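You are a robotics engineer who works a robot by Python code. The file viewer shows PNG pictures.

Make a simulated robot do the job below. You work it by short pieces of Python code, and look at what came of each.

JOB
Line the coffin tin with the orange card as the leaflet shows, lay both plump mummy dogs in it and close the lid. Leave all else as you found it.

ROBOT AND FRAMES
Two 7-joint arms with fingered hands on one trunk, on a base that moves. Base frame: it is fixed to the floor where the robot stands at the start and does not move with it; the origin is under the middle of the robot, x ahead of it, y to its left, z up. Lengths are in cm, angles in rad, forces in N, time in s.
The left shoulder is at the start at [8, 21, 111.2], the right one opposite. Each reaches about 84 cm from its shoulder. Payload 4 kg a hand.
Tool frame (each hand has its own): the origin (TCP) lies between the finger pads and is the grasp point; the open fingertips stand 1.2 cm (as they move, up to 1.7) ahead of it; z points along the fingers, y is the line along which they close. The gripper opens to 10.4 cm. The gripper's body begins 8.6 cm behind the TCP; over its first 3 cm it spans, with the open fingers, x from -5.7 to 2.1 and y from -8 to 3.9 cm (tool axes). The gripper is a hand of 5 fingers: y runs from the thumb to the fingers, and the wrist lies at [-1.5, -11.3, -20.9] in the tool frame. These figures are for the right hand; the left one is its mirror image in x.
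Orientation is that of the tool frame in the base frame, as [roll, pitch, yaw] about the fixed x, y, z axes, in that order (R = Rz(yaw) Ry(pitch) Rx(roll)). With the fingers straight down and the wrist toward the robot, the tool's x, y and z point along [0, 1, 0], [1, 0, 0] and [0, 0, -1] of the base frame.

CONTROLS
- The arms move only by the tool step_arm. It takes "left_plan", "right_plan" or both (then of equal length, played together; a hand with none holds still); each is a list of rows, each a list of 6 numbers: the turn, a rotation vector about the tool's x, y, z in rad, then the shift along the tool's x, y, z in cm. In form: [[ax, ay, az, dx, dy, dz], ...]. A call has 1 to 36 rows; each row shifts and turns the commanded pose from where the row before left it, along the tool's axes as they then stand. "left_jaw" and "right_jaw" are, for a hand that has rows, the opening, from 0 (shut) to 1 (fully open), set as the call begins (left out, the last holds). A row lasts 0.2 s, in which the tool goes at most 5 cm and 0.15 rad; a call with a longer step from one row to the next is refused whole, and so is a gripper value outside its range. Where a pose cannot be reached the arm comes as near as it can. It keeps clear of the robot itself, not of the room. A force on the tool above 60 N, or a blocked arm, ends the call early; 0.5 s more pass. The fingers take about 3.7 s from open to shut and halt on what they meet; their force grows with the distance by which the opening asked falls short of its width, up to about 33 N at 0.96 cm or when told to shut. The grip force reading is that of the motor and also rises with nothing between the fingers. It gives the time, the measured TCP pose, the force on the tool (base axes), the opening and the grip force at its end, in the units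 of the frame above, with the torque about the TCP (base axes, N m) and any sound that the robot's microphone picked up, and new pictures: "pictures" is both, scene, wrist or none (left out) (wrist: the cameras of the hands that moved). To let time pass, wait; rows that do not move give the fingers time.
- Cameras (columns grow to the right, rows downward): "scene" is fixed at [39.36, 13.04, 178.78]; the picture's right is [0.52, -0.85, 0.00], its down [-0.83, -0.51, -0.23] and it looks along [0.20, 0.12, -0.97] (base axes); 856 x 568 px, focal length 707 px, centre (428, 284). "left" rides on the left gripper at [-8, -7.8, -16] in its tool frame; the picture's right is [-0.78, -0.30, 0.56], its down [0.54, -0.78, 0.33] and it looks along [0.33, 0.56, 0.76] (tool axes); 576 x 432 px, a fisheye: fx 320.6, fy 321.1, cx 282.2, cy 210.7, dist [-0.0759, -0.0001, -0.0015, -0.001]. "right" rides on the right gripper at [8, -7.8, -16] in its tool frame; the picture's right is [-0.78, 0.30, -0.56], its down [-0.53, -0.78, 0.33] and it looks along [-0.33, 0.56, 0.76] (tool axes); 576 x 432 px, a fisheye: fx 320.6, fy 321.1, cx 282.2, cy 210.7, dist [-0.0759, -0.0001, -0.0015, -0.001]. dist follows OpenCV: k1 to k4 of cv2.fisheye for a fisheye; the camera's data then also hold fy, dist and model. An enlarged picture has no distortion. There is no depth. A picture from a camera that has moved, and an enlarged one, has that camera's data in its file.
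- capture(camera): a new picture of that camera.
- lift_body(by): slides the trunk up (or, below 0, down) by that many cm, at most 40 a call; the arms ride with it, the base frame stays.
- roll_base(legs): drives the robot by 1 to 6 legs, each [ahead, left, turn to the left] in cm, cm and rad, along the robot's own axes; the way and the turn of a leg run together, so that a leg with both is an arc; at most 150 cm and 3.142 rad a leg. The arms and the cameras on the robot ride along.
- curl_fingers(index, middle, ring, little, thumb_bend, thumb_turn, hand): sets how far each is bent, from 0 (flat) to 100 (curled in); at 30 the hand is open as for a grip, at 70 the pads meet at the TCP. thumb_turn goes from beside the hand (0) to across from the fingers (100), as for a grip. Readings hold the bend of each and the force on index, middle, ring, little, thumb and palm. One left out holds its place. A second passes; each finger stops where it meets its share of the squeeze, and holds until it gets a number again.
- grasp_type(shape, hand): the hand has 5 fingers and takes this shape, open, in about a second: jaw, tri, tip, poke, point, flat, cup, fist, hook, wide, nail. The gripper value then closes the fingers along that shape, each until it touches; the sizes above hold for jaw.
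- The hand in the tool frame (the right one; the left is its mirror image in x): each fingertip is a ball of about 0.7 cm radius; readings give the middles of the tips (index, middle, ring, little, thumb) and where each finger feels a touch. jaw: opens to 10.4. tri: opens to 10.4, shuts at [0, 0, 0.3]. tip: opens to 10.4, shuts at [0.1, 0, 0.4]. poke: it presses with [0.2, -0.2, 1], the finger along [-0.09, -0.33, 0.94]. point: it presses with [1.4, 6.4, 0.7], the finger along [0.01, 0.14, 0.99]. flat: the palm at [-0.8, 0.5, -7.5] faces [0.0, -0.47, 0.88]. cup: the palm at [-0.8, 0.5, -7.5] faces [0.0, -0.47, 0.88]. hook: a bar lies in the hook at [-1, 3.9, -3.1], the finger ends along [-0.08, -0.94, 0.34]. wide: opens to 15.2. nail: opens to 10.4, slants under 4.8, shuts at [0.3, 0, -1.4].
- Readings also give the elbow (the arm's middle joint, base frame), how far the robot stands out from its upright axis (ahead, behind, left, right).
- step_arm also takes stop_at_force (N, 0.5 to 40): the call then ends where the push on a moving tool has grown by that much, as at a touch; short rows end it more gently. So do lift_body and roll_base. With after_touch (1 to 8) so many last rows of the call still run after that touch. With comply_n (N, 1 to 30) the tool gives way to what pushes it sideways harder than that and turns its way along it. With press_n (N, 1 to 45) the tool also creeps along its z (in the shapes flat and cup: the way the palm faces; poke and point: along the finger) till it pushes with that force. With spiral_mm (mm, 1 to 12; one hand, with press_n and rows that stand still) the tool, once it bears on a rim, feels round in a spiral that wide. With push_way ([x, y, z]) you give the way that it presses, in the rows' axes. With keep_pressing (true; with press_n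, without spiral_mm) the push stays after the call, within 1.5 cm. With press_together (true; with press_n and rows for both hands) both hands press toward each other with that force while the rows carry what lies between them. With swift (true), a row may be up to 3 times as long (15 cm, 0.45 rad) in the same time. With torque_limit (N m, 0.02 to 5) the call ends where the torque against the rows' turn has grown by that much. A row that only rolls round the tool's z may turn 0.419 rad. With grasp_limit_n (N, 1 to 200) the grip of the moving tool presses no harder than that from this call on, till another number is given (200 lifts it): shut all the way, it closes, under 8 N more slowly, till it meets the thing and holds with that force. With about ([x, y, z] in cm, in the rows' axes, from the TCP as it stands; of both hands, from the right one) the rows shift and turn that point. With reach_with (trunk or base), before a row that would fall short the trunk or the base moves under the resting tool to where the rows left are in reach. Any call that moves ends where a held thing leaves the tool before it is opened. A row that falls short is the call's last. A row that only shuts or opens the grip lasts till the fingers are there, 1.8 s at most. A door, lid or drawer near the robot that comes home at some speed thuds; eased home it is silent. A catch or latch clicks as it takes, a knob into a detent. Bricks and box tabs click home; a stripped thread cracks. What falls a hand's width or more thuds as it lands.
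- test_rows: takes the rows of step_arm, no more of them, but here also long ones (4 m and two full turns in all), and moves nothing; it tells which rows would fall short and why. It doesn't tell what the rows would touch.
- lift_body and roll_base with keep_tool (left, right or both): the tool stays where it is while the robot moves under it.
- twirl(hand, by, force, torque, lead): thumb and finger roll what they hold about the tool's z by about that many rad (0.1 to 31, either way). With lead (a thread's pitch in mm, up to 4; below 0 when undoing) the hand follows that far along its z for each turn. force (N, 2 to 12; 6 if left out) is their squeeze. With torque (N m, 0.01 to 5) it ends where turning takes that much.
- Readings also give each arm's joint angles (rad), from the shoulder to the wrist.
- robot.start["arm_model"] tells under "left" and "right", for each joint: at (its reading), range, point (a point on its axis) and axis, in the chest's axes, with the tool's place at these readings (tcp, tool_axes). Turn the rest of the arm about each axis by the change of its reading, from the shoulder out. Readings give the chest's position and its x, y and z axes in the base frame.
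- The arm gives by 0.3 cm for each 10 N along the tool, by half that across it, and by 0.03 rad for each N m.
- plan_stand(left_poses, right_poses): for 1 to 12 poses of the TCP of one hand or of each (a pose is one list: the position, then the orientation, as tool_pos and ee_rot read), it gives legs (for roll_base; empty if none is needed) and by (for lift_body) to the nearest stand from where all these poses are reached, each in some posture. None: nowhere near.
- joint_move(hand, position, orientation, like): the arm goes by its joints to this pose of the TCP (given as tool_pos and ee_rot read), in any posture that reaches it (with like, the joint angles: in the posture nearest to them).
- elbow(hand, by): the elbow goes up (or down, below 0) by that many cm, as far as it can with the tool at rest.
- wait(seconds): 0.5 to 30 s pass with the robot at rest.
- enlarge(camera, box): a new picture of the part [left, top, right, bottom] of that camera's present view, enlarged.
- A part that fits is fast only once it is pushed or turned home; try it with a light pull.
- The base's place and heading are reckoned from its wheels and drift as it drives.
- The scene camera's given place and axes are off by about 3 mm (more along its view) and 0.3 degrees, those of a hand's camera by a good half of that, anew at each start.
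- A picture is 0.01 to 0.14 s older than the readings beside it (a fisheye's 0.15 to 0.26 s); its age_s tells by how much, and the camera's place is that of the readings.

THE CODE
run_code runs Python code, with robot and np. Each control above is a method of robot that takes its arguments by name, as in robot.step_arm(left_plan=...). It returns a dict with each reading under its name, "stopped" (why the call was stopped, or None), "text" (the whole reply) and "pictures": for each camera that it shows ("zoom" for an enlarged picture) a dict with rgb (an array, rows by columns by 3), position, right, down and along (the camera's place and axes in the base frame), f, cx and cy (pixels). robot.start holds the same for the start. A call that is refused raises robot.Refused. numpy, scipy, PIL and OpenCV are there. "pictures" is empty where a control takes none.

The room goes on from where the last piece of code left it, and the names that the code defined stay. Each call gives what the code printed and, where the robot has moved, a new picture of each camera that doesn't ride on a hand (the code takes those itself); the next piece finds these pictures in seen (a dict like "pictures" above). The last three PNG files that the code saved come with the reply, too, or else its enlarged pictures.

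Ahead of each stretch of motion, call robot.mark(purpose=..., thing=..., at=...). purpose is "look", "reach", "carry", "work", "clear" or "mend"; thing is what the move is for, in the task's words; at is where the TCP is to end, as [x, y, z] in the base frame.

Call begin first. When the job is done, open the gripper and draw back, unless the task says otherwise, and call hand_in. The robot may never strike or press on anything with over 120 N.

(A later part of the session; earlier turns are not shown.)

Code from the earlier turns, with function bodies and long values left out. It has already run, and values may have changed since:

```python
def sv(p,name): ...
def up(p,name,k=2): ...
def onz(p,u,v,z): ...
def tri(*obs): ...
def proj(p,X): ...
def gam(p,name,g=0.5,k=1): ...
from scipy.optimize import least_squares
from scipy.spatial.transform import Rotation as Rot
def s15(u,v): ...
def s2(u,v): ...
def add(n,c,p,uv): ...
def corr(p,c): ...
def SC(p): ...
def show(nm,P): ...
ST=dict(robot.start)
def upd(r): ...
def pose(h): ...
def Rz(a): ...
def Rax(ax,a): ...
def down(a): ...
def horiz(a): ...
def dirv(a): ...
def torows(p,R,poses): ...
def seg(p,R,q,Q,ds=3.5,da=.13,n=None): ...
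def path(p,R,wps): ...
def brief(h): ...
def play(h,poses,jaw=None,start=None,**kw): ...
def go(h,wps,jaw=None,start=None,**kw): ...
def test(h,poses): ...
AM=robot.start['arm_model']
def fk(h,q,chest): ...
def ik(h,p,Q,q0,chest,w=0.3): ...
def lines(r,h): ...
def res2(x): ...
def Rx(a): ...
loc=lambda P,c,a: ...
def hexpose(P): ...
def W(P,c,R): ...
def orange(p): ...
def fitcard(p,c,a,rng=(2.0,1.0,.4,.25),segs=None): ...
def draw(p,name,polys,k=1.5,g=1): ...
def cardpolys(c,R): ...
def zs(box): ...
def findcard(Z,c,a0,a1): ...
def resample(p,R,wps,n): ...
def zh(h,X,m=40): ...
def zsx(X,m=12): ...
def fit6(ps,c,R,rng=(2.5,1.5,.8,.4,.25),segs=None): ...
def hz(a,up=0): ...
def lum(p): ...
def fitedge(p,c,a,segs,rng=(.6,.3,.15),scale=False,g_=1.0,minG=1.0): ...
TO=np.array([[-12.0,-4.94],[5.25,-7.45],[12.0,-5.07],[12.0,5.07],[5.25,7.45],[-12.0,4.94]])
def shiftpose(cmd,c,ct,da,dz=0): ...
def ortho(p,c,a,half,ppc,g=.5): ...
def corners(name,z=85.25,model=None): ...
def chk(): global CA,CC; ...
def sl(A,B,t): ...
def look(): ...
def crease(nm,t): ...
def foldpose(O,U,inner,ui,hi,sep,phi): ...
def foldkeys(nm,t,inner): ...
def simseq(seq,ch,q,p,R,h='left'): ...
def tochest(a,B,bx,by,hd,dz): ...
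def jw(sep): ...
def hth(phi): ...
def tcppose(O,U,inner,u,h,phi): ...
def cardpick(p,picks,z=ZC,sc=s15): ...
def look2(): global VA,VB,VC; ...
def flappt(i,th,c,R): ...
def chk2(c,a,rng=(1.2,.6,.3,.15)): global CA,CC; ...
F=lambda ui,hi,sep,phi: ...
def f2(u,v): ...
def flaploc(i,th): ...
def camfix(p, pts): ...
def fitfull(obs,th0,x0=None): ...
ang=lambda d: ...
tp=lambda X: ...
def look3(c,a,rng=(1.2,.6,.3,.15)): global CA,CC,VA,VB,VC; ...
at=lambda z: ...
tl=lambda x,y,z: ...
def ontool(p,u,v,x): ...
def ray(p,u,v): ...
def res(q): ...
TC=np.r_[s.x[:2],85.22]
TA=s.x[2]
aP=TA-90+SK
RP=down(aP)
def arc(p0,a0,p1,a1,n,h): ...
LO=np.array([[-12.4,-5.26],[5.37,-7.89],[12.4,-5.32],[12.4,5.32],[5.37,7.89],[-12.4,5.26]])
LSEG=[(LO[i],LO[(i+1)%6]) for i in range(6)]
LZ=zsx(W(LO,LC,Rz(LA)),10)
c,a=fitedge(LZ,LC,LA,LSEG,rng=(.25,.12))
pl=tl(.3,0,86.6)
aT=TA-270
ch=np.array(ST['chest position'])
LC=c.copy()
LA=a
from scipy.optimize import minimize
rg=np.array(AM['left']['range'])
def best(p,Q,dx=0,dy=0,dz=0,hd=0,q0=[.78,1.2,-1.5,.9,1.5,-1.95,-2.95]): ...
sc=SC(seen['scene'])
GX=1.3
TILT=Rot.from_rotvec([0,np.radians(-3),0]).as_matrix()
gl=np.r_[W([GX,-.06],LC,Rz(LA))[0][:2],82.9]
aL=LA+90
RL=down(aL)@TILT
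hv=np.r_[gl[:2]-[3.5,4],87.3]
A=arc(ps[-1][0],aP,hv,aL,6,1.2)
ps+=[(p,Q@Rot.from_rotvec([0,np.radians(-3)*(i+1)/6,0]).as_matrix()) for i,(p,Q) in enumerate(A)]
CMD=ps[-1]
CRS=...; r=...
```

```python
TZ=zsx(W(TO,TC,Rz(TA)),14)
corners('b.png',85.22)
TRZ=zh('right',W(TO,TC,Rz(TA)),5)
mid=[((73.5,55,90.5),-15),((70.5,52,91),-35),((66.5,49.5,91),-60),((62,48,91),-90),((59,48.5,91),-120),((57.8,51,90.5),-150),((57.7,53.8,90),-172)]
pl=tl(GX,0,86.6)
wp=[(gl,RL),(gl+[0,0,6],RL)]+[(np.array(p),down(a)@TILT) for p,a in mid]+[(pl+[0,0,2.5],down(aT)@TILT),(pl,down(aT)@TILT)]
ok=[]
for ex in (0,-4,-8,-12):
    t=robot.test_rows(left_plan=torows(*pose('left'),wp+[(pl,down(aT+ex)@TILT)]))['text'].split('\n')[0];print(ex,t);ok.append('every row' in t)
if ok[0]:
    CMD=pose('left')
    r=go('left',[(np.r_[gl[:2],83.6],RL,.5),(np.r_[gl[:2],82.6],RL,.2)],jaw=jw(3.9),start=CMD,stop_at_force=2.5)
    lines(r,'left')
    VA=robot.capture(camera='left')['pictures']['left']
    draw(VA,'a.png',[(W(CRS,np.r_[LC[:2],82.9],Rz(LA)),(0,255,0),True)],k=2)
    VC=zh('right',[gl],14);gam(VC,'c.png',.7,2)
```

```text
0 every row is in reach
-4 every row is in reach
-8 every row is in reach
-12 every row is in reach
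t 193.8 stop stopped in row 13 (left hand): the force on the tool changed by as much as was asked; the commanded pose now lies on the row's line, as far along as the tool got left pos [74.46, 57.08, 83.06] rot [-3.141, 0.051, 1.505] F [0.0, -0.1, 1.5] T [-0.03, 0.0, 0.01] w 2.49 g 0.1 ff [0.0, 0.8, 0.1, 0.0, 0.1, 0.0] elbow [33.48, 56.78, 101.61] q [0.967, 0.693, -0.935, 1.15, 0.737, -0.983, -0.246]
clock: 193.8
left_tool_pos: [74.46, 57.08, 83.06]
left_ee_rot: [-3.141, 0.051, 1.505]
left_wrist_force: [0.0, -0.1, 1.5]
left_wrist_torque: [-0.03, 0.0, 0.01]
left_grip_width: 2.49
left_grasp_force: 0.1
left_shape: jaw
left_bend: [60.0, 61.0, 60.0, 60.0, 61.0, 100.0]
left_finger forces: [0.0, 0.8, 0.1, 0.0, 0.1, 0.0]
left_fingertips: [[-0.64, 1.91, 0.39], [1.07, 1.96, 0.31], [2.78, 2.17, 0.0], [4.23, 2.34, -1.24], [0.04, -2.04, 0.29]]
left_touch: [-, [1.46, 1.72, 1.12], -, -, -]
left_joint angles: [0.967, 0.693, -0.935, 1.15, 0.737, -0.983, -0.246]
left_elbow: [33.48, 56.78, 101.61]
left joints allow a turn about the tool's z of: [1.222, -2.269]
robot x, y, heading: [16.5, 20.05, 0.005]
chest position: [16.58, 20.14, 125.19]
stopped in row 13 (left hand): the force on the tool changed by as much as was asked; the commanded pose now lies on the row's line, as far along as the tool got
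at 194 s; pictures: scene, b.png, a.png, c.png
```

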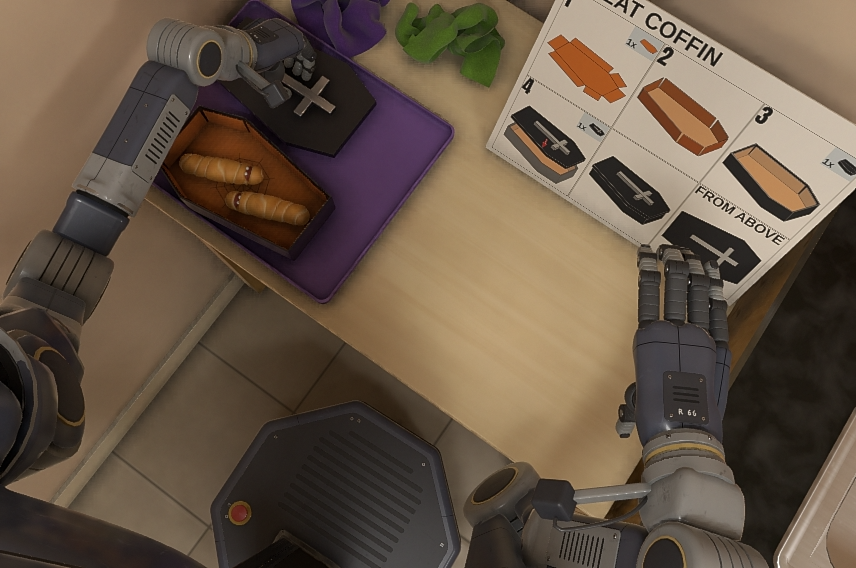

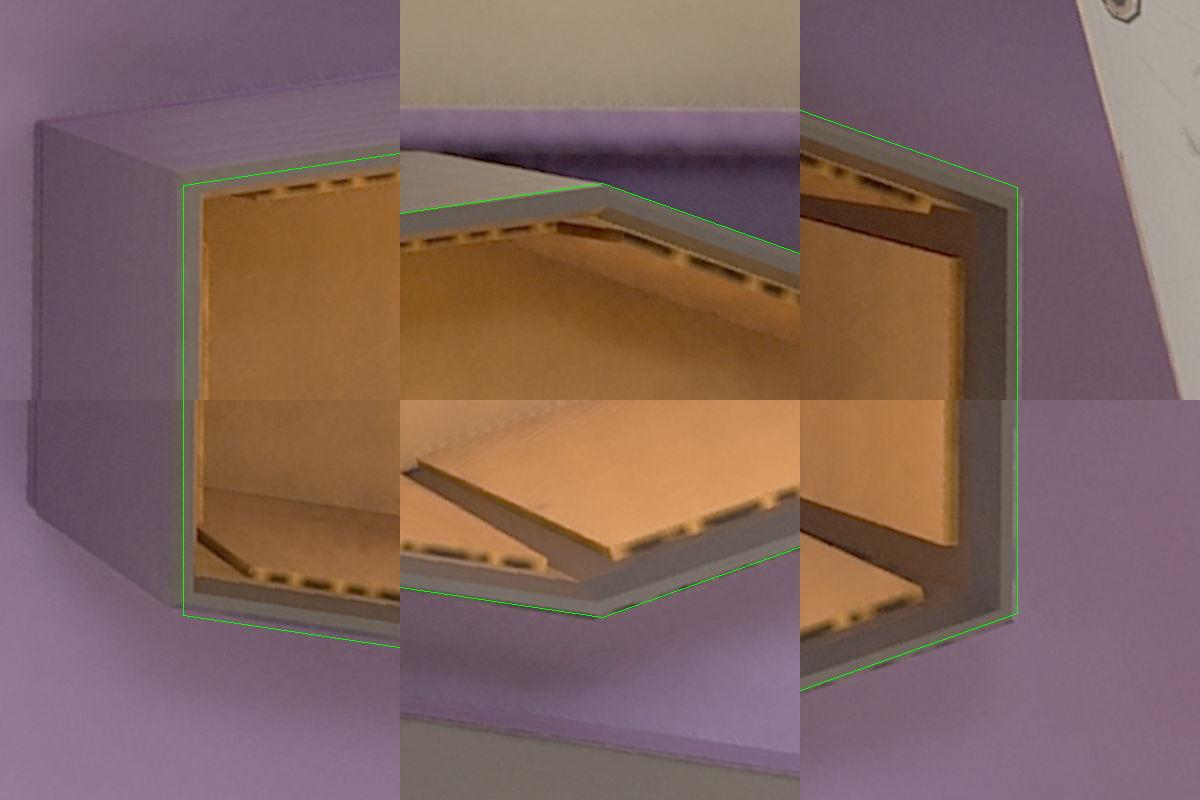

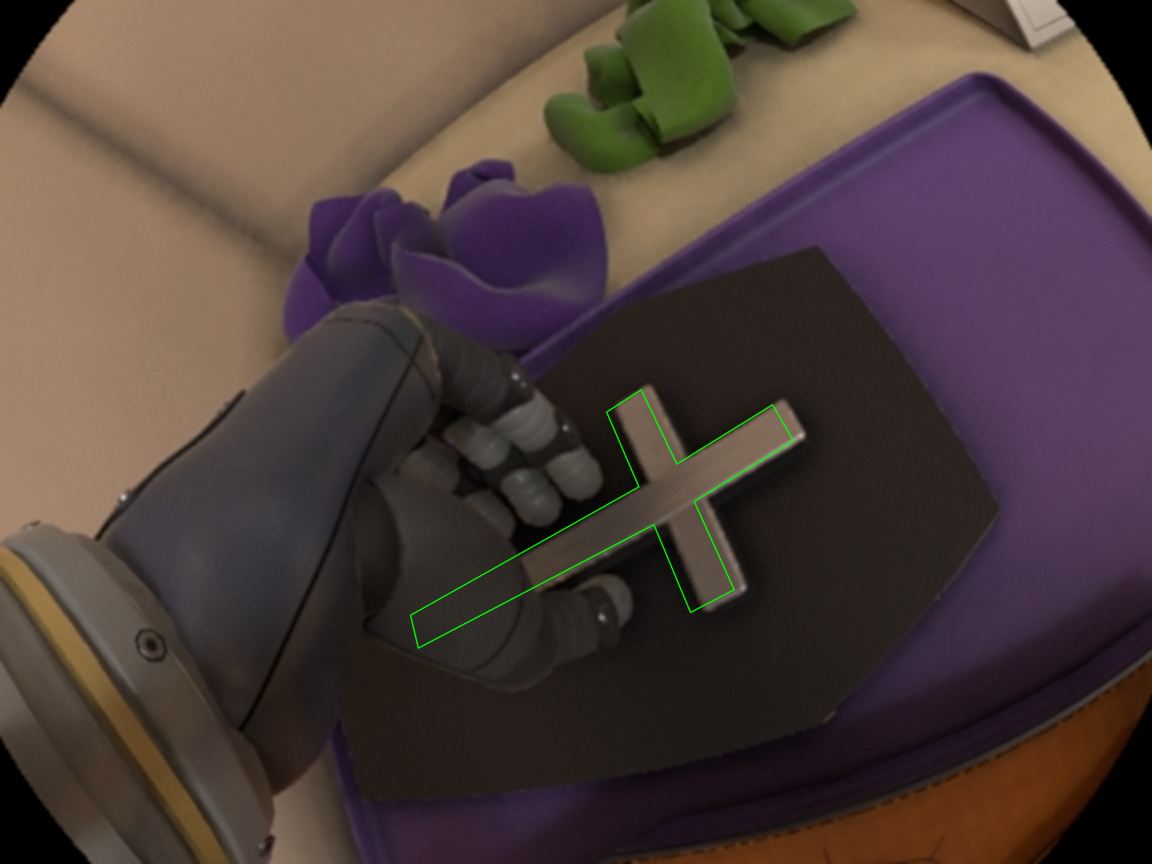

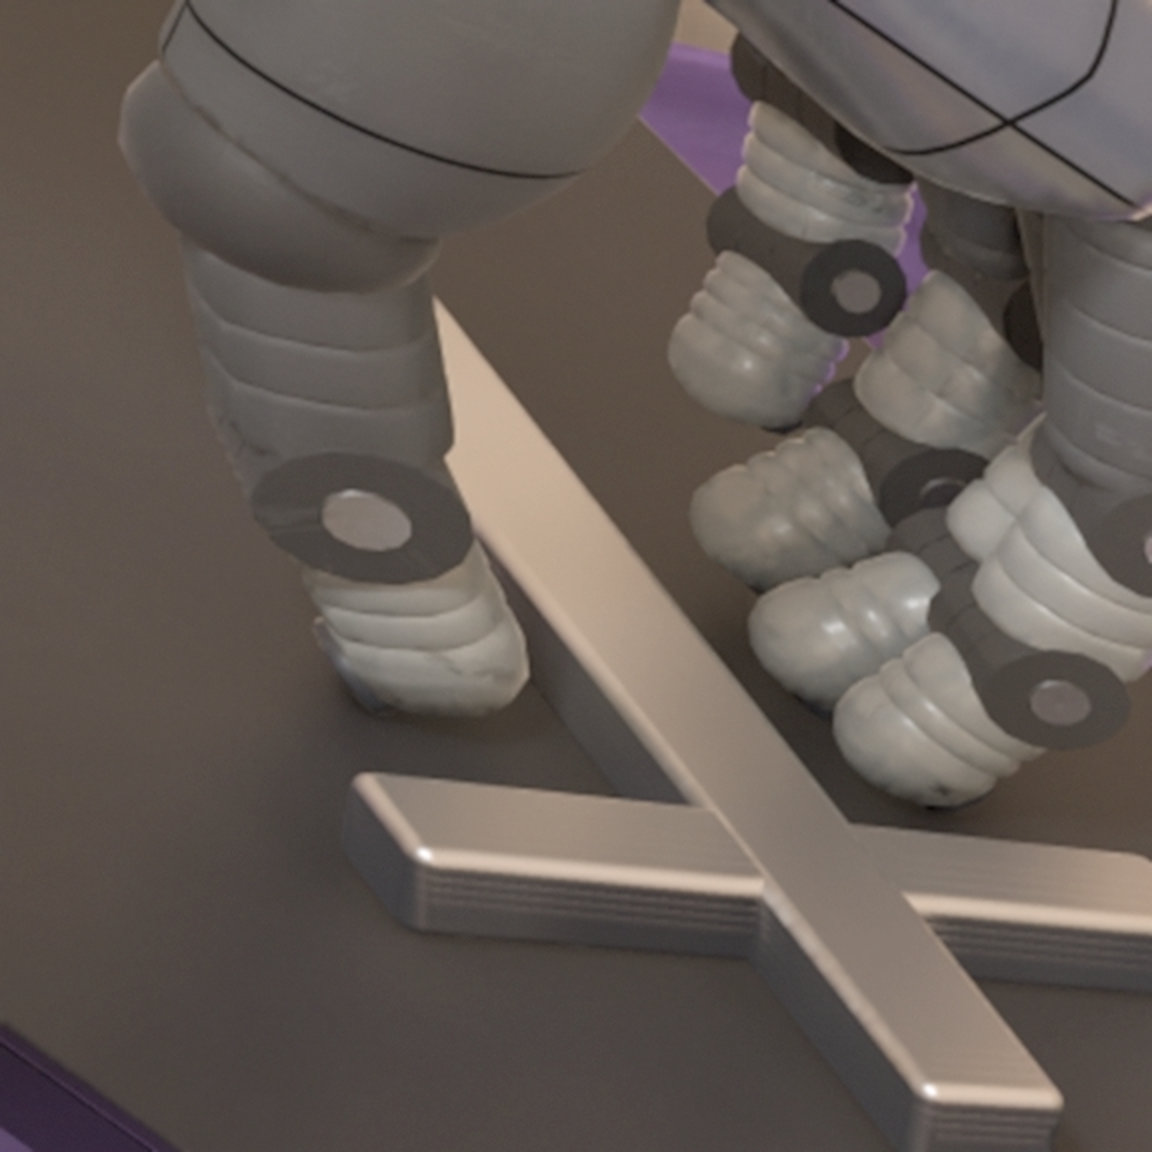

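```python
TC=tl(-.05,.035,85.22);TA=TA-.3
g0=np.r_[pose('left')[0][:2],82.88]
r=play('left',[(g0,RL)]*5,jaw=0,start=pose('left'),grasp_limit_n=14);CMD=(g0,RL) if not r['stopped'] else pose('left')
lines(r,'left')
VA=robot.capture(camera='left')['pictures']['left'];up(VA,'a.png')
VC=zh('right',[gl],14);gam(VC,'c.png',.7,2)
LZ0=zsx(W(LO,LC,Rz(LA)),10);LW0=robot.enlarge(camera='left',box=[170,90,520,432])['pictures']['zoom'];LR0=zh('right',W(LO,LC,Rz(LA)),4);LP0=pose('left');LV0=VA
gam(LR0,'b.png',.7,2)
```

```text
t 195.2 stop None left pos [74.41, 57.01, 83.08] rot [3.141, 0.049, 1.504] F [-1.9, 0.4, 2.5] T [0.05, -0.02, -0.07] w 0.92 g 14.2 ff [6.5, 4.8, 2.8, 0.0, 15.6, 0.1] elbow [33.28, 56.99, 101.28] q [0.969, 0.691, -0.935, 1.15, 0.738, -0.981, -0.251]
clock: 195.2
left_tool_pos: [74.41, 57.01, 83.08]
left_ee_rot: [3.141, 0.049, 1.504]
left_wrist_force: [-1.9, 0.4, 2.5]
left_mean force: [-0.47, -0.17, 3.36]
left_wrist_torque: [0.05, -0.02, -0.07]
left_grip_width: 0.92
left_grasp_force: 14.2
left_shape: jaw
left_bend: [67.0, 67.0, 67.0, 70.0, 67.0, 100.0]
left_finger forces: [6.5, 4.8, 2.8, 0.0, 15.6, 0.1]
left_fingertips: [[-0.48, 1.12, 0.41], [1.13, 1.16, 0.42], [2.68, 1.12, 0.05], [4.29, 0.75, -1.15], [-0.09, -1.23, 0.24]]
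left_touch: [[-0.49, 0.65, 0.43], [1.15, 0.72, 0.64], [2.69, 0.54, 0.22], -, [0.0, -0.73, 0.35]]
left_joint angles: [0.969, 0.691, -0.935, 1.15, 0.738, -0.981, -0.251]
left_elbow: [33.28, 56.99, 101.28]
left joints allow a turn about the tool's z of: [1.222, -2.269]
robot x, y, heading: [16.5, 20.05, 0.005]
chest position: [16.53, 20.12, 125.23]
at 195 s; pictures: scene, a.png, c.png, b.png
```

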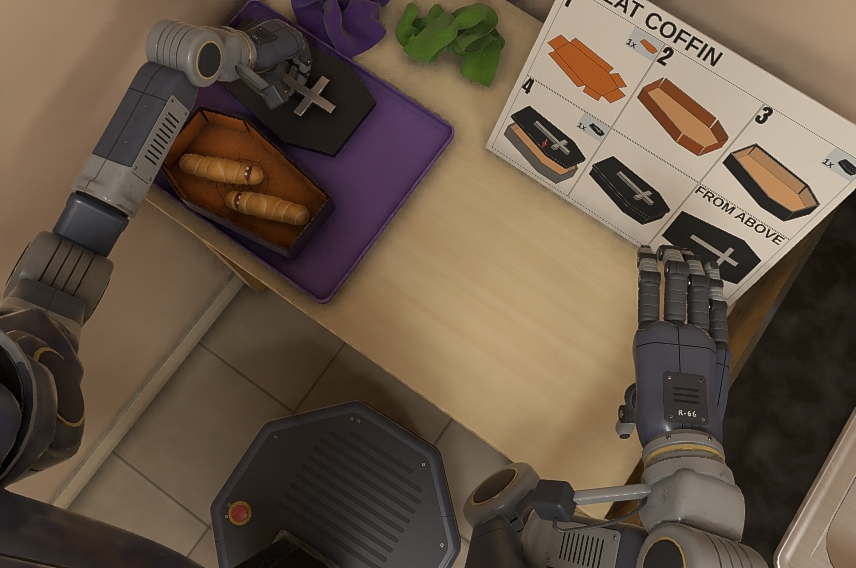

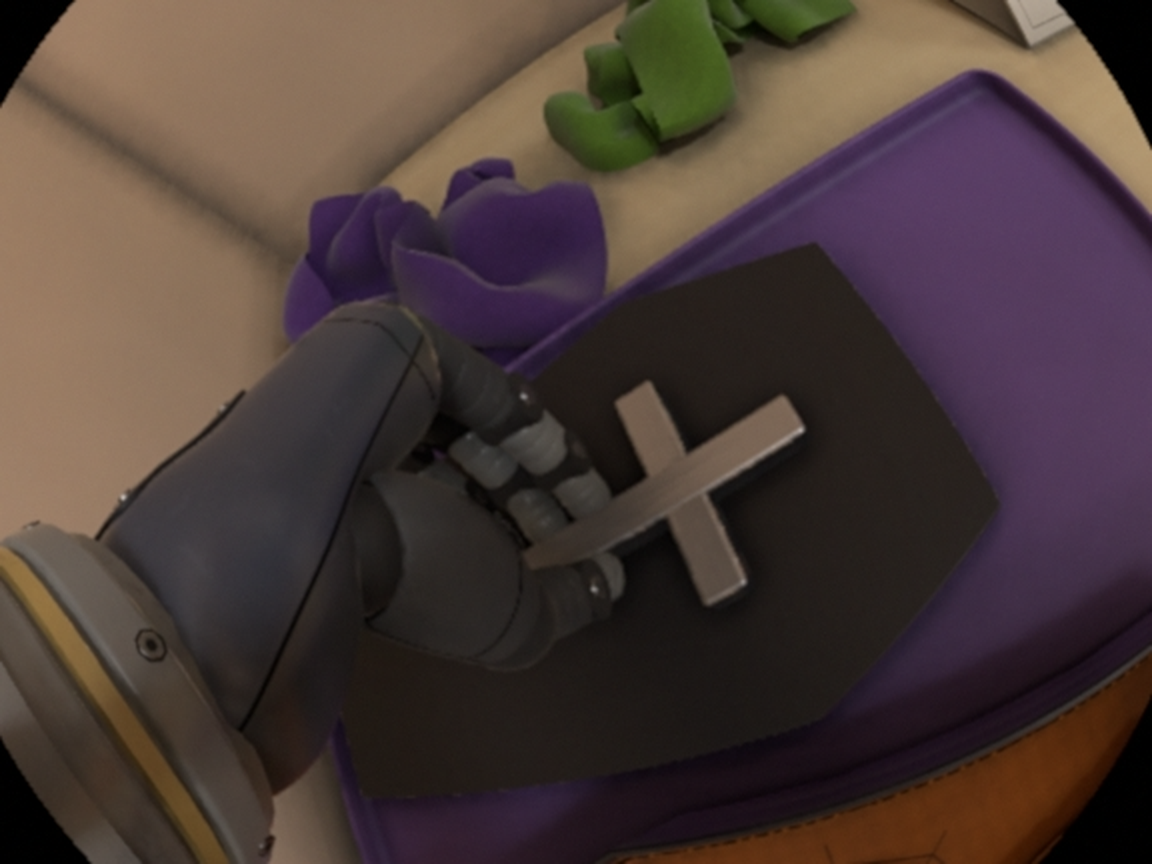

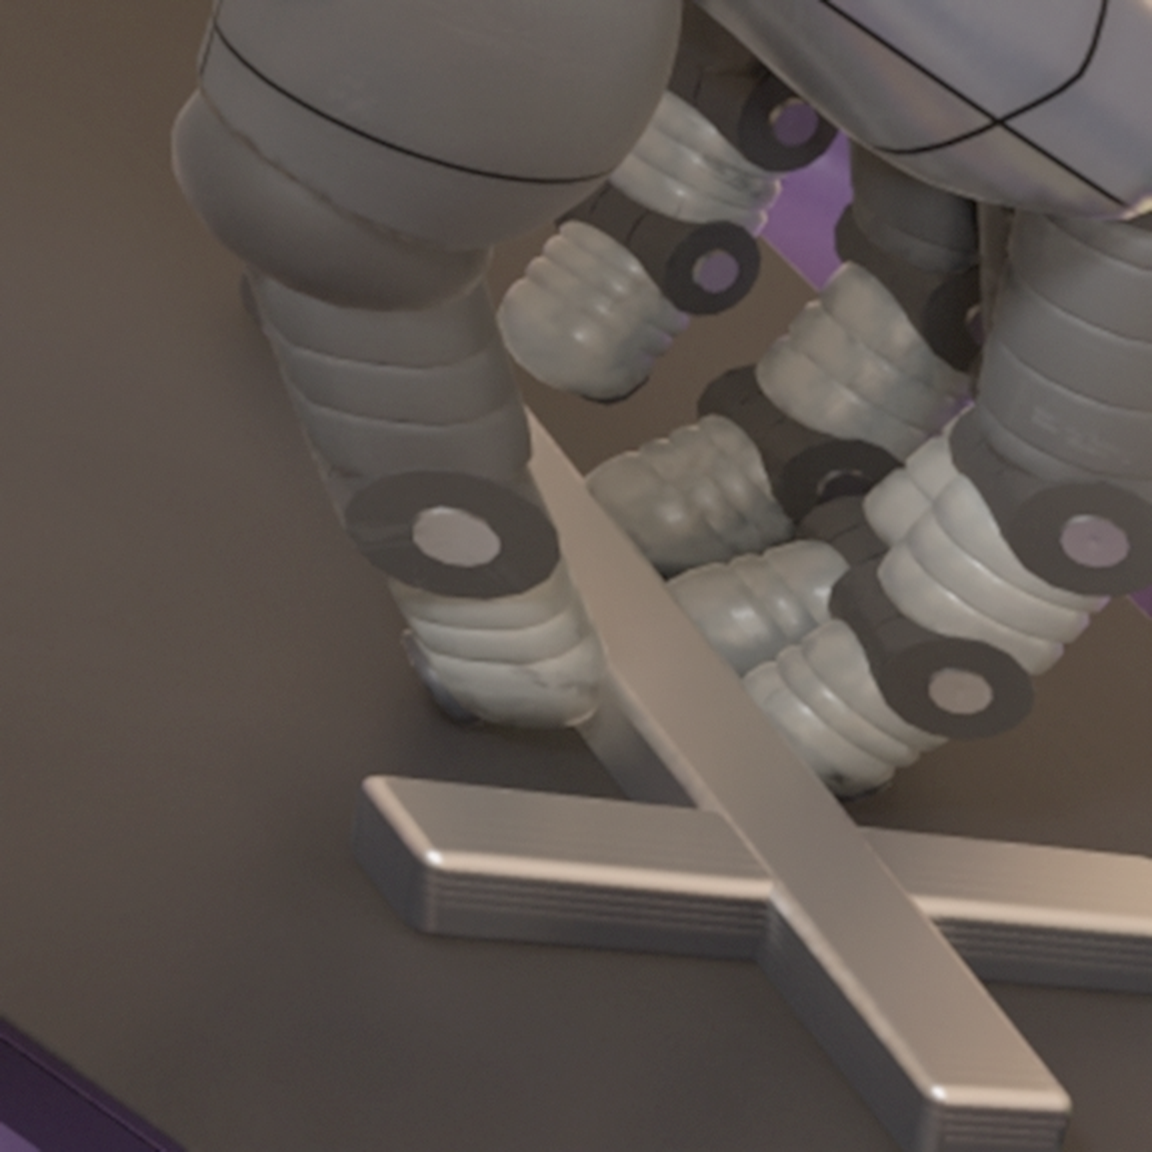

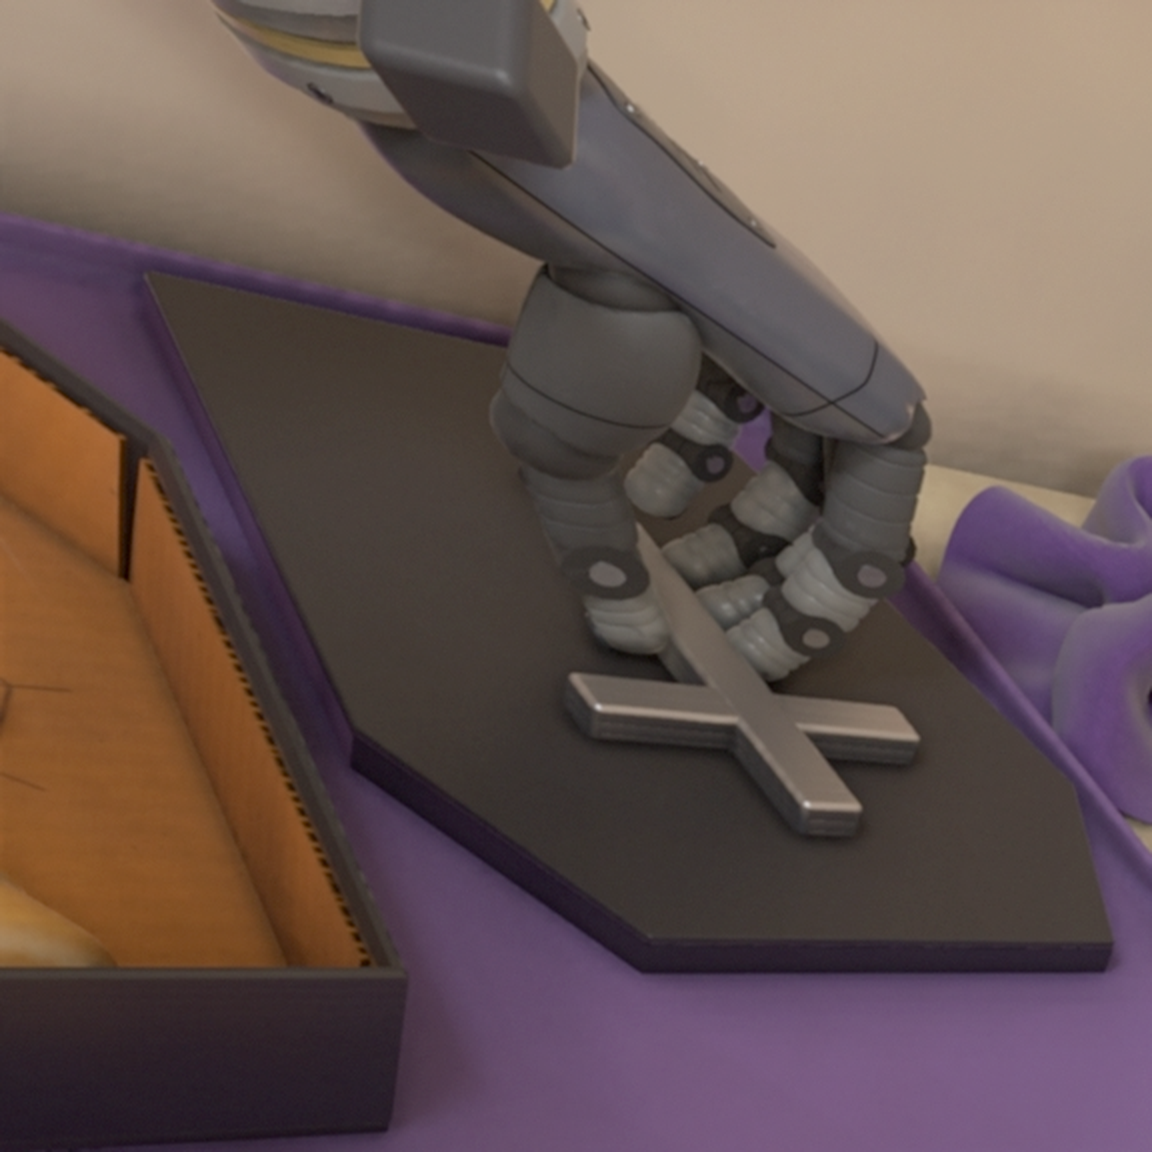

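```python
pl=tl(GX,0,86.8);aT=TA-270
robot.mark(purpose='carry',thing='lid',at=pl.tolist())
ps=path(*CMD,[(g0+[0,0,1.2],RL,.4),(g0+[0,0,3],RL,.9),(g0+[0,0,7],RL,1.4)])
r=play('left',ps,start=CMD);CMD=ps[-1] if not r['stopped'] else pose('left')
lines(r,'left')
VA=robot.capture(camera='left')['pictures']['left'];up(VA,'a.png')
LR1=zh('right',W(LO,LC+[0,0,7],Rz(LA)),4);gam(LR1,'b.png',.7,2)
```

```text
t 197.5 stop None left pos [74.48, 57.02, 89.79] rot [-3.141, 0.05, 1.508] F [0.1, -0.2, -0.6] T [-0.05, -0.01, 0.01] w 0.91 g 14.1 ff [7.9, 3.0, 1.8, 0.0, 13.3, 0.1] elbow [33.91, 58.3, 102.65] q [0.976, 0.764, -0.894, 1.295, 0.737, -1.162, -0.162]
clock: 197.5
left_tool_pos: [74.48, 57.02, 89.79]
left_ee_rot: [-3.141, 0.05, 1.508]
left_wrist_force: [0.1, -0.2, -0.6]
left_wrist_torque: [-0.05, -0.01, 0.01]
left_grip_width: 0.91
left_grasp_force: 14.1
left_shape: jaw
left_bend: [66.0, 67.0, 68.0, 70.0, 67.0, 100.0]
left_finger forces: [7.9, 3.0, 1.8, 0.0, 13.3, 0.1]
left_fingertips: [[-0.53, 1.22, 0.41], [1.13, 1.16, 0.42], [2.65, 1.04, -0.02], [4.29, 0.75, -1.15], [-0.03, -1.22, 0.23]]
left_touch: [[-0.59, 0.77, 0.51], [1.1, 0.59, 0.39], [2.65, 0.52, -0.04], -, [-0.04, -0.75, 0.36]]
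left_joint angles: [0.976, 0.764, -0.894, 1.295, 0.737, -1.162, -0.162]
left_elbow: [33.91, 58.3, 102.65]
left joints allow a turn about the tool's z of: [1.396, -2.443]
robot x, y, heading: [16.5, 20.05, 0.005]
chest position: [16.59, 20.17, 125.22]
at 197 s; pictures: scene, a.png, b.png
```

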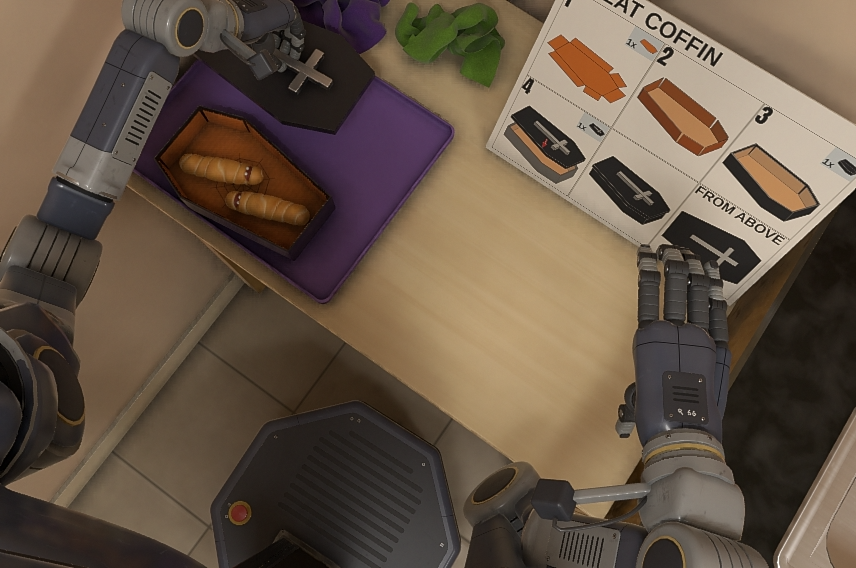

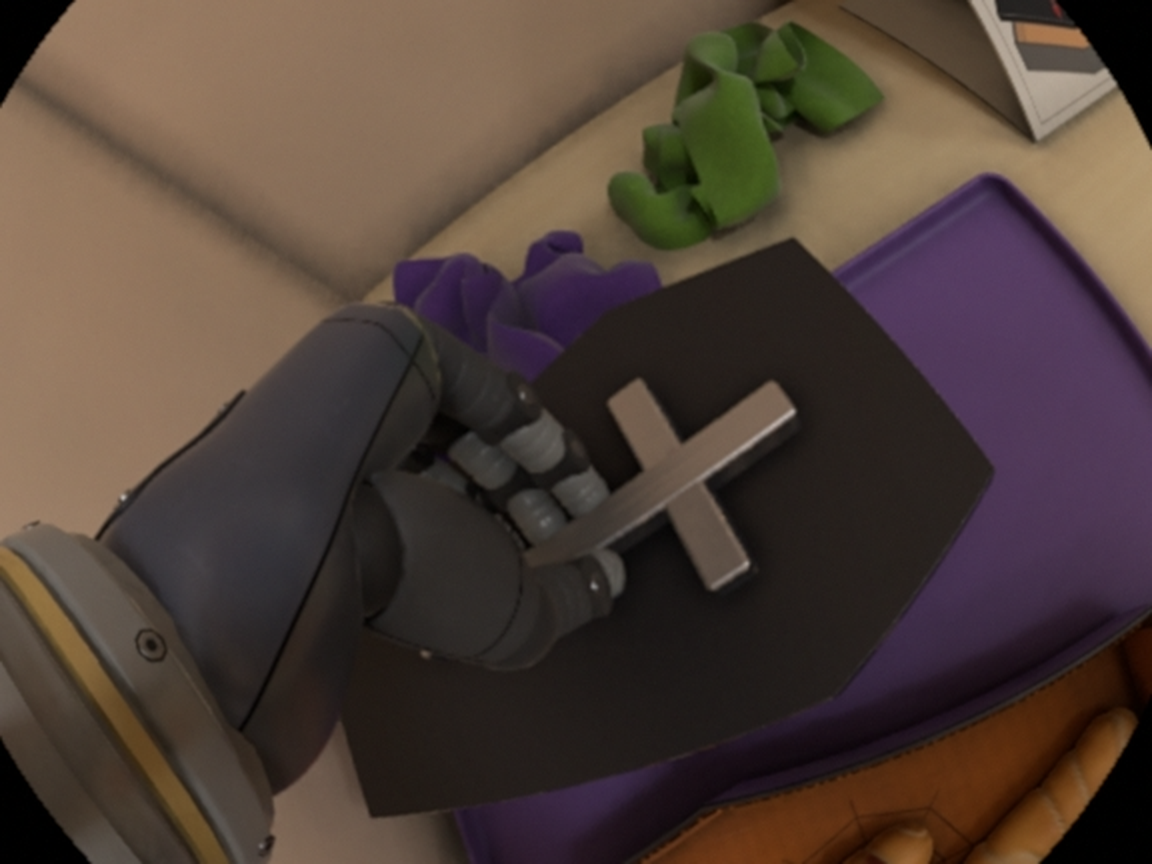

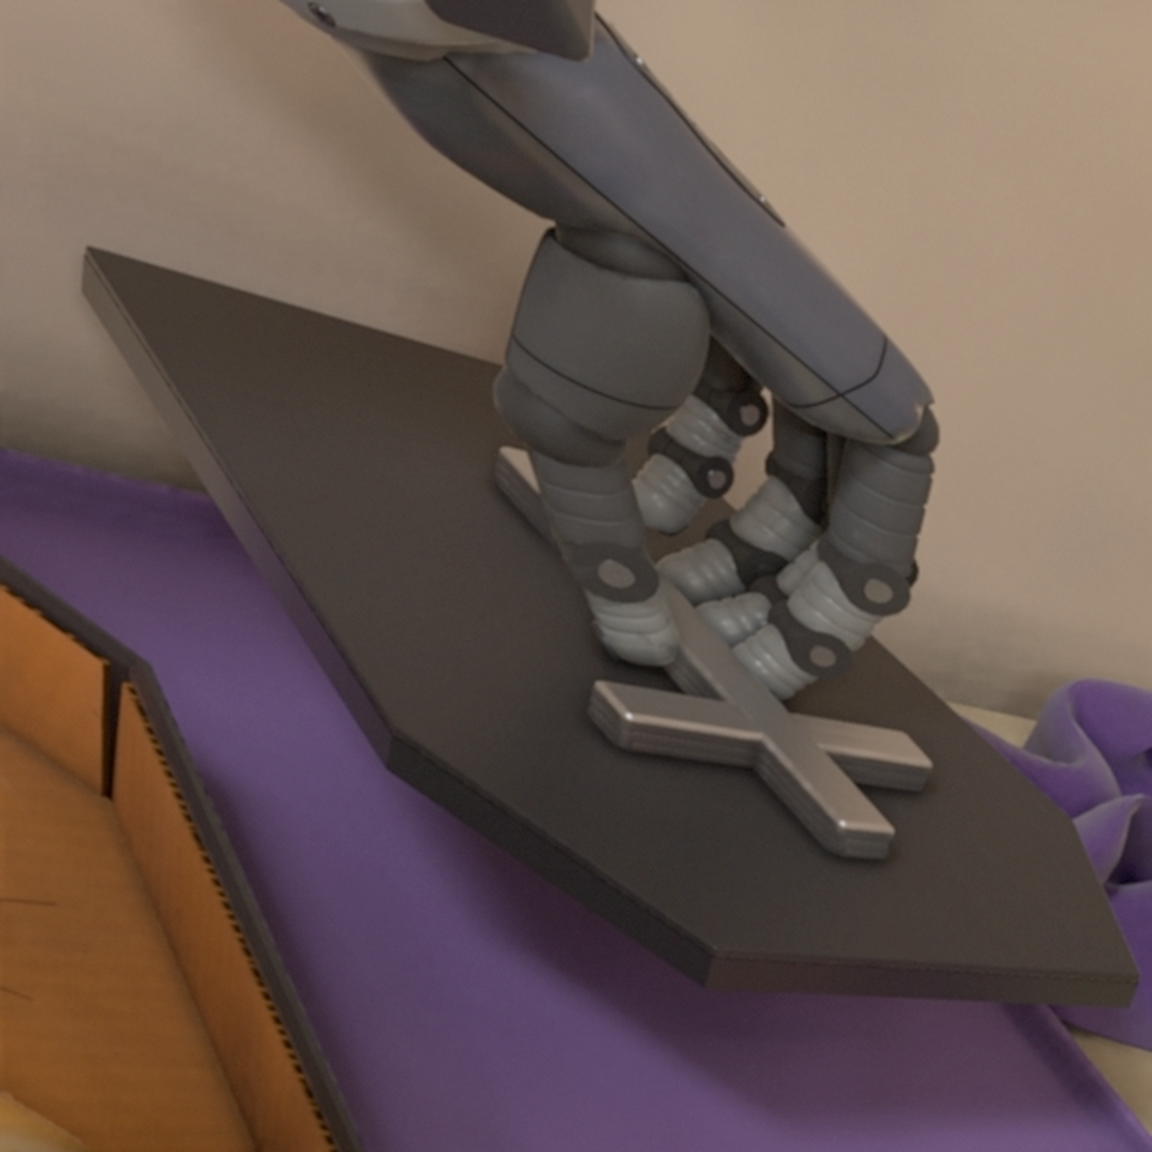

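```python
def adj(p,d):
    # small correction of a hand camera, in its own base axes B
    q=dict(p);Rr=Rot.from_rotvec(d[3:6]).as_matrix()
    q['position']=np.array(p['position'])+d[:3]
    for k in('right','down','along'): q[k]=Rr@np.array(p[k])
    return q
def intool(p,ps_):
    t,Rt=ps_;q=dict(p);q['position']=Rt.T@(np.array(p['position'])-t)
    for k in('right','down','along'): q[k]=Rt.T@np.array(p[k])
    return q
LP1=pose('left');LV1=VA
CT0=intool(LV0,LP0);CT1=intool(LV1,LP1)
print(CT0['position'],CT1['position'],CT0['along'],CT1['along'])
def lidpts(m):
    hl,wf,xs,ws,wh,sk,chh=m
    top=np.array([[-hl,-wf,0],[xs,-ws,0],[hl,-wh,0],[hl,wh,0],[xs,ws,0],[-hl,wf,0]])
    cr=np.array([[8.63,.66,chh],[8.63,-.66,chh],[3.93,3.57,chh],[5.28,3.57,chh],[3.93,-3.57,chh],[5.28,-3.57,chh]])
    return np.vstack([top,top-[0,0,sk],cr])
oL0={3:(817,242),2:(999,503),1:(826,717),0:(361,797),12:(784,394),13:(806,431),14:(615,402),15:(649,380),16:(705,607),17:(748,584)}
oL1={3:(794,237),2:(994,469),1:(834,697),0:(371,816),4:(610,309),12:(773,379),13:(797,413),14:(607,402),15:(640,378),16:(711,591),17:(752,566)}
oR0={0:(145,272),1:(355,731),2:(647,939),3:(1114,942),4:(1076,783),7:(351,767),8:(642,973),9:(1108,972)}
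oR1={0:(89,246),1:(393,733),2:(712,953),3:(1139,977),4:(1072,815),6:(82,289),7:(387,770),8:(706,987),9:(1132,1007)}
M0=np.array([12.4,5.26,5.37,7.89,5.32,1.1,1.28])
def E(cam,X,o): return (proj(cam,X[list(o)])-np.array([s2(*v) for v in o.values()])).ravel()
def f(x):
    m=x[:7];P=lidpts(m);dl=x[7:13];dr=x[13:19]
    X0_=P@Rz(x[22]).T+x[19:22];R1_=Rot.from_rotvec(x[26:29]).as_matrix()@Rz(LA);X1_=P@R1_.T+x[23:26]
    return np.r_[E(adj(CT0,dl),(X0_-LP0[0])@LP0[1],oL0)/.6,E(adj(CT1,dl),(X1_-LP1[0])@LP1[1],oL1)/.6,E(adj(LR0,dr),X0_,oR0)/1,E(adj(LR1,dr),X1_,oR1)/1,
      (m-M0)/[.04,.04,.08,.04,.04,.2,.2],dl/[.2,.2,.2,.004,.004,.004],dr/[.3,.3,.3,.006,.006,.006],(x[19:22]-[74.47,58.32,81.85])/[.1,.1,.08],(x[22]-LA)/.5]
s=least_squares(f,np.r_[M0,np.zeros(12),74.5,58.3,81.85,LA,74.5,58.3,88.5,0,0,0]);x=s.x
print('rms',np.sqrt((s.fun**2).mean()),abs(s.fun).max());print('model',x[:7].round(2),'dl',x[7:10].round(2),x[10:13]*57.3,'dr',x[13:16].round(2),x[16:19]*57.3)
print('lid0',x[19:23].round(2),'lid1',x[23:26].round(2),np.degrees(x[26:29]).round(2))
LM=x[:7].copy();DLc=x[7:13].copy();DRc=x[13:19].copy()
Rl=Rot.from_rotvec(x[26:29]).as_matrix()@Rz(LA)
HL=(LP1[1].T@(x[23:26]-LP1[0]),LP1[1].T@Rl)
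def hand_for(c,Rlid): 
    Q=Rlid@HL[1].T;return np.array(c)-Q@HL[0],Q
print(HL)
print('tin corner',tri((adj(LR0,DRc),*s2(406,974)),(TZ,*proj(TZ,W(TO[0],TC,Rz(TA)))[0])),W(TO[0],TC,Rz(TA)))
print('tin shoulder',tri((adj(LR0,DRc),*s2(165,438)),(TZ,*proj(TZ,W(TO[1],TC,Rz(TA)))[0])),W(TO[1],TC,Rz(TA)))
ch=np.array(ST['chest position'])
hp=hand_for(np.r_[TC[:2],85.6],Rz(TA));print(hp,best(*hp))
```

```text
[ -7.97  -7.86 -16.02] [ -7.99  -7.95 -16.1 ] [0.33 0.55 0.76] [0.33 0.56 0.76]
rms 0.9744233680162457 3.272968942972284
model [12.5   5.21  5.44  7.84  5.34  1.13  1.17] dl [0.09 0.2  0.14] [0.04 0.26 0.08] dr [-0.02  0.03  0.25] [ 0.15 -0.    0.06]
lid0 [ 74.42  58.3   81.86 -93.34] lid1 [74.43 58.27 88.65] [0.76 0.73 4.6 ]
(array([ 1.3 , -0.13,  1.08]), array([[-0.99,  0.08, -0.06],
       [ 0.08,  1.  ,  0.01],
       [ 0.06,  0.01, -1.  ]]))
tin corner (array([61.9 , 41.78, 85.26]), [0.01, 0.01]) [[61.9  41.8  85.22]]
tin shoulder (array([65.39, 58.8 , 85.36]), [0.02, 0.02]) [[65.44 58.87 85.22]]
(array([57.75, 55.31, 86.76]), array([[-0.14, -0.99, -0.  ],
       [-0.99,  0.14,  0.06],
       [-0.06,  0.01, -1.  ]])) (np.float64(0.11), array([ 0.79,  1.32, -1.88,  1.11,  1.57, -1.84, -2.89]), array([ 44.,  63., 118.]), True)
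at 197 s; pictures: none, as the robot has not moved
```

```python
from scipy.interpolate import PchipInterpolator
TC=np.r_[onz(TZ,*proj(TZ,TC)[0],85.3)]
hp,hR=hand_for(np.r_[TC[:2],87.4],Rz(TA))
aE=np.degrees(np.arctan2(hR[1,1],hR[0,1]))-360
T1=down(aE).T@hR
A_=np.array([aL,-15,-35,-60,-90,-120,-150,-172,aE]);P_=np.array([CMD[0],(73.6,55.2,90.4),(70.8,52.2,90.8),(66.8,49.6,90.8),(62.4,48.3,90.6),(59.3,48.8,90.4),(58,51.3,90.2),(57.75,53.9,90),np.r_[hp[:2],89.7]])
sp=PchipInterpolator(-A_,P_);n=27;ps=[]
for i in range(1,n+1):
    t=i/n;s_=.65*t+.35*t*t*(3-2*t);a=aL+(aE-aL)*s_
    ps.append((sp(-a),down(a)@TILT@Rot.from_rotvec(Rot.from_matrix(TILT.T@T1).as_rotvec()*s_).as_matrix()))
ps+=seg(*ps[-1],hp,hR,.5)
rows=np.array(torows(*CMD,ps));print(aE,np.linalg.norm(rows[:,:3],axis=1).max(),len(rows))
t=robot.test_rows(left_plan=rows.tolist());print(t['text'])
if 'every row' in t['text']:
    r=play('left',ps,start=CMD);CMD=ps[-1] if not r['stopped'] else pose('left')
    lines(r,'left')
    VA=robot.capture(camera='left')['pictures']['left'];up(VA,'a.png')
    VB=zsx(W(LO,TC,Rz(TA)),18);gam(VB,'b.png',.7,1.5)
    VC=zh('right',W(LO,TC,Rz(TA)),6);gam(VC,'c.png',.7,2)
```

```text
-188.0701519996246 0.1401032131186188 30
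every row is in reach
left fingertips at the last pose, as now bent (base frame): [[56.6, 56.0, 88.2], [56.3, 54.3, 88.1], [56.3, 52.7, 88.4], [56.3, 51.0, 89.5], [58.9, 55.1, 88.2]]
t 203.8 stop None left pos [57.76, 55.2, 88.52] rot [3.129, 0.061, -1.708] F [-0.4, 0.7, -1.6] T [0.0, 0.02, -0.01] w 0.89 g 13.9 ff [8.0, 3.2, 2.2, 0.1, 14.1, 0.0] elbow [44.1, 63.71, 120.53] q [0.796, 1.398, -1.923, 1.164, 1.663, -1.827, -2.862]
clock: 203.8
left_tool_pos: [57.76, 55.2, 88.52]
left_ee_rot: [3.129, 0.061, -1.708]
left_wrist_force: [-0.4, 0.7, -1.6]
left_wrist_torque: [0.0, 0.02, -0.01]
left_grip_width: 0.89
left_grasp_force: 13.9
left_shape: jaw
left_bend: [68.0, 67.0, 68.0, 70.0, 66.0, 100.0]
left_finger forces: [8.0, 3.2, 2.2, 0.1, 14.1, 0.0]
left_fingertips: [[-0.66, 1.06, 0.27], [1.13, 1.09, 0.27], [2.72, 1.16, 0.02], [4.29, 0.75, -1.15], [0.02, -1.3, 0.31]]
left_touch: [[-0.67, 0.59, 0.42], [1.12, 0.61, 0.42], [2.66, 0.57, 0.0], -, [0.03, -0.84, 0.26]]
left_joint angles: [0.796, 1.398, -1.923, 1.164, 1.663, -1.827, -2.862]
left_elbow: [44.1, 63.71, 120.53]
left joints allow a turn about the tool's z of: [0.175, -4.712]
robot x, y, heading: [16.5, 20.05, 0.005]
chest position: [16.61, 20.17, 125.21]
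at 204 s; pictures: scene, a.png, b.png, c.png
```

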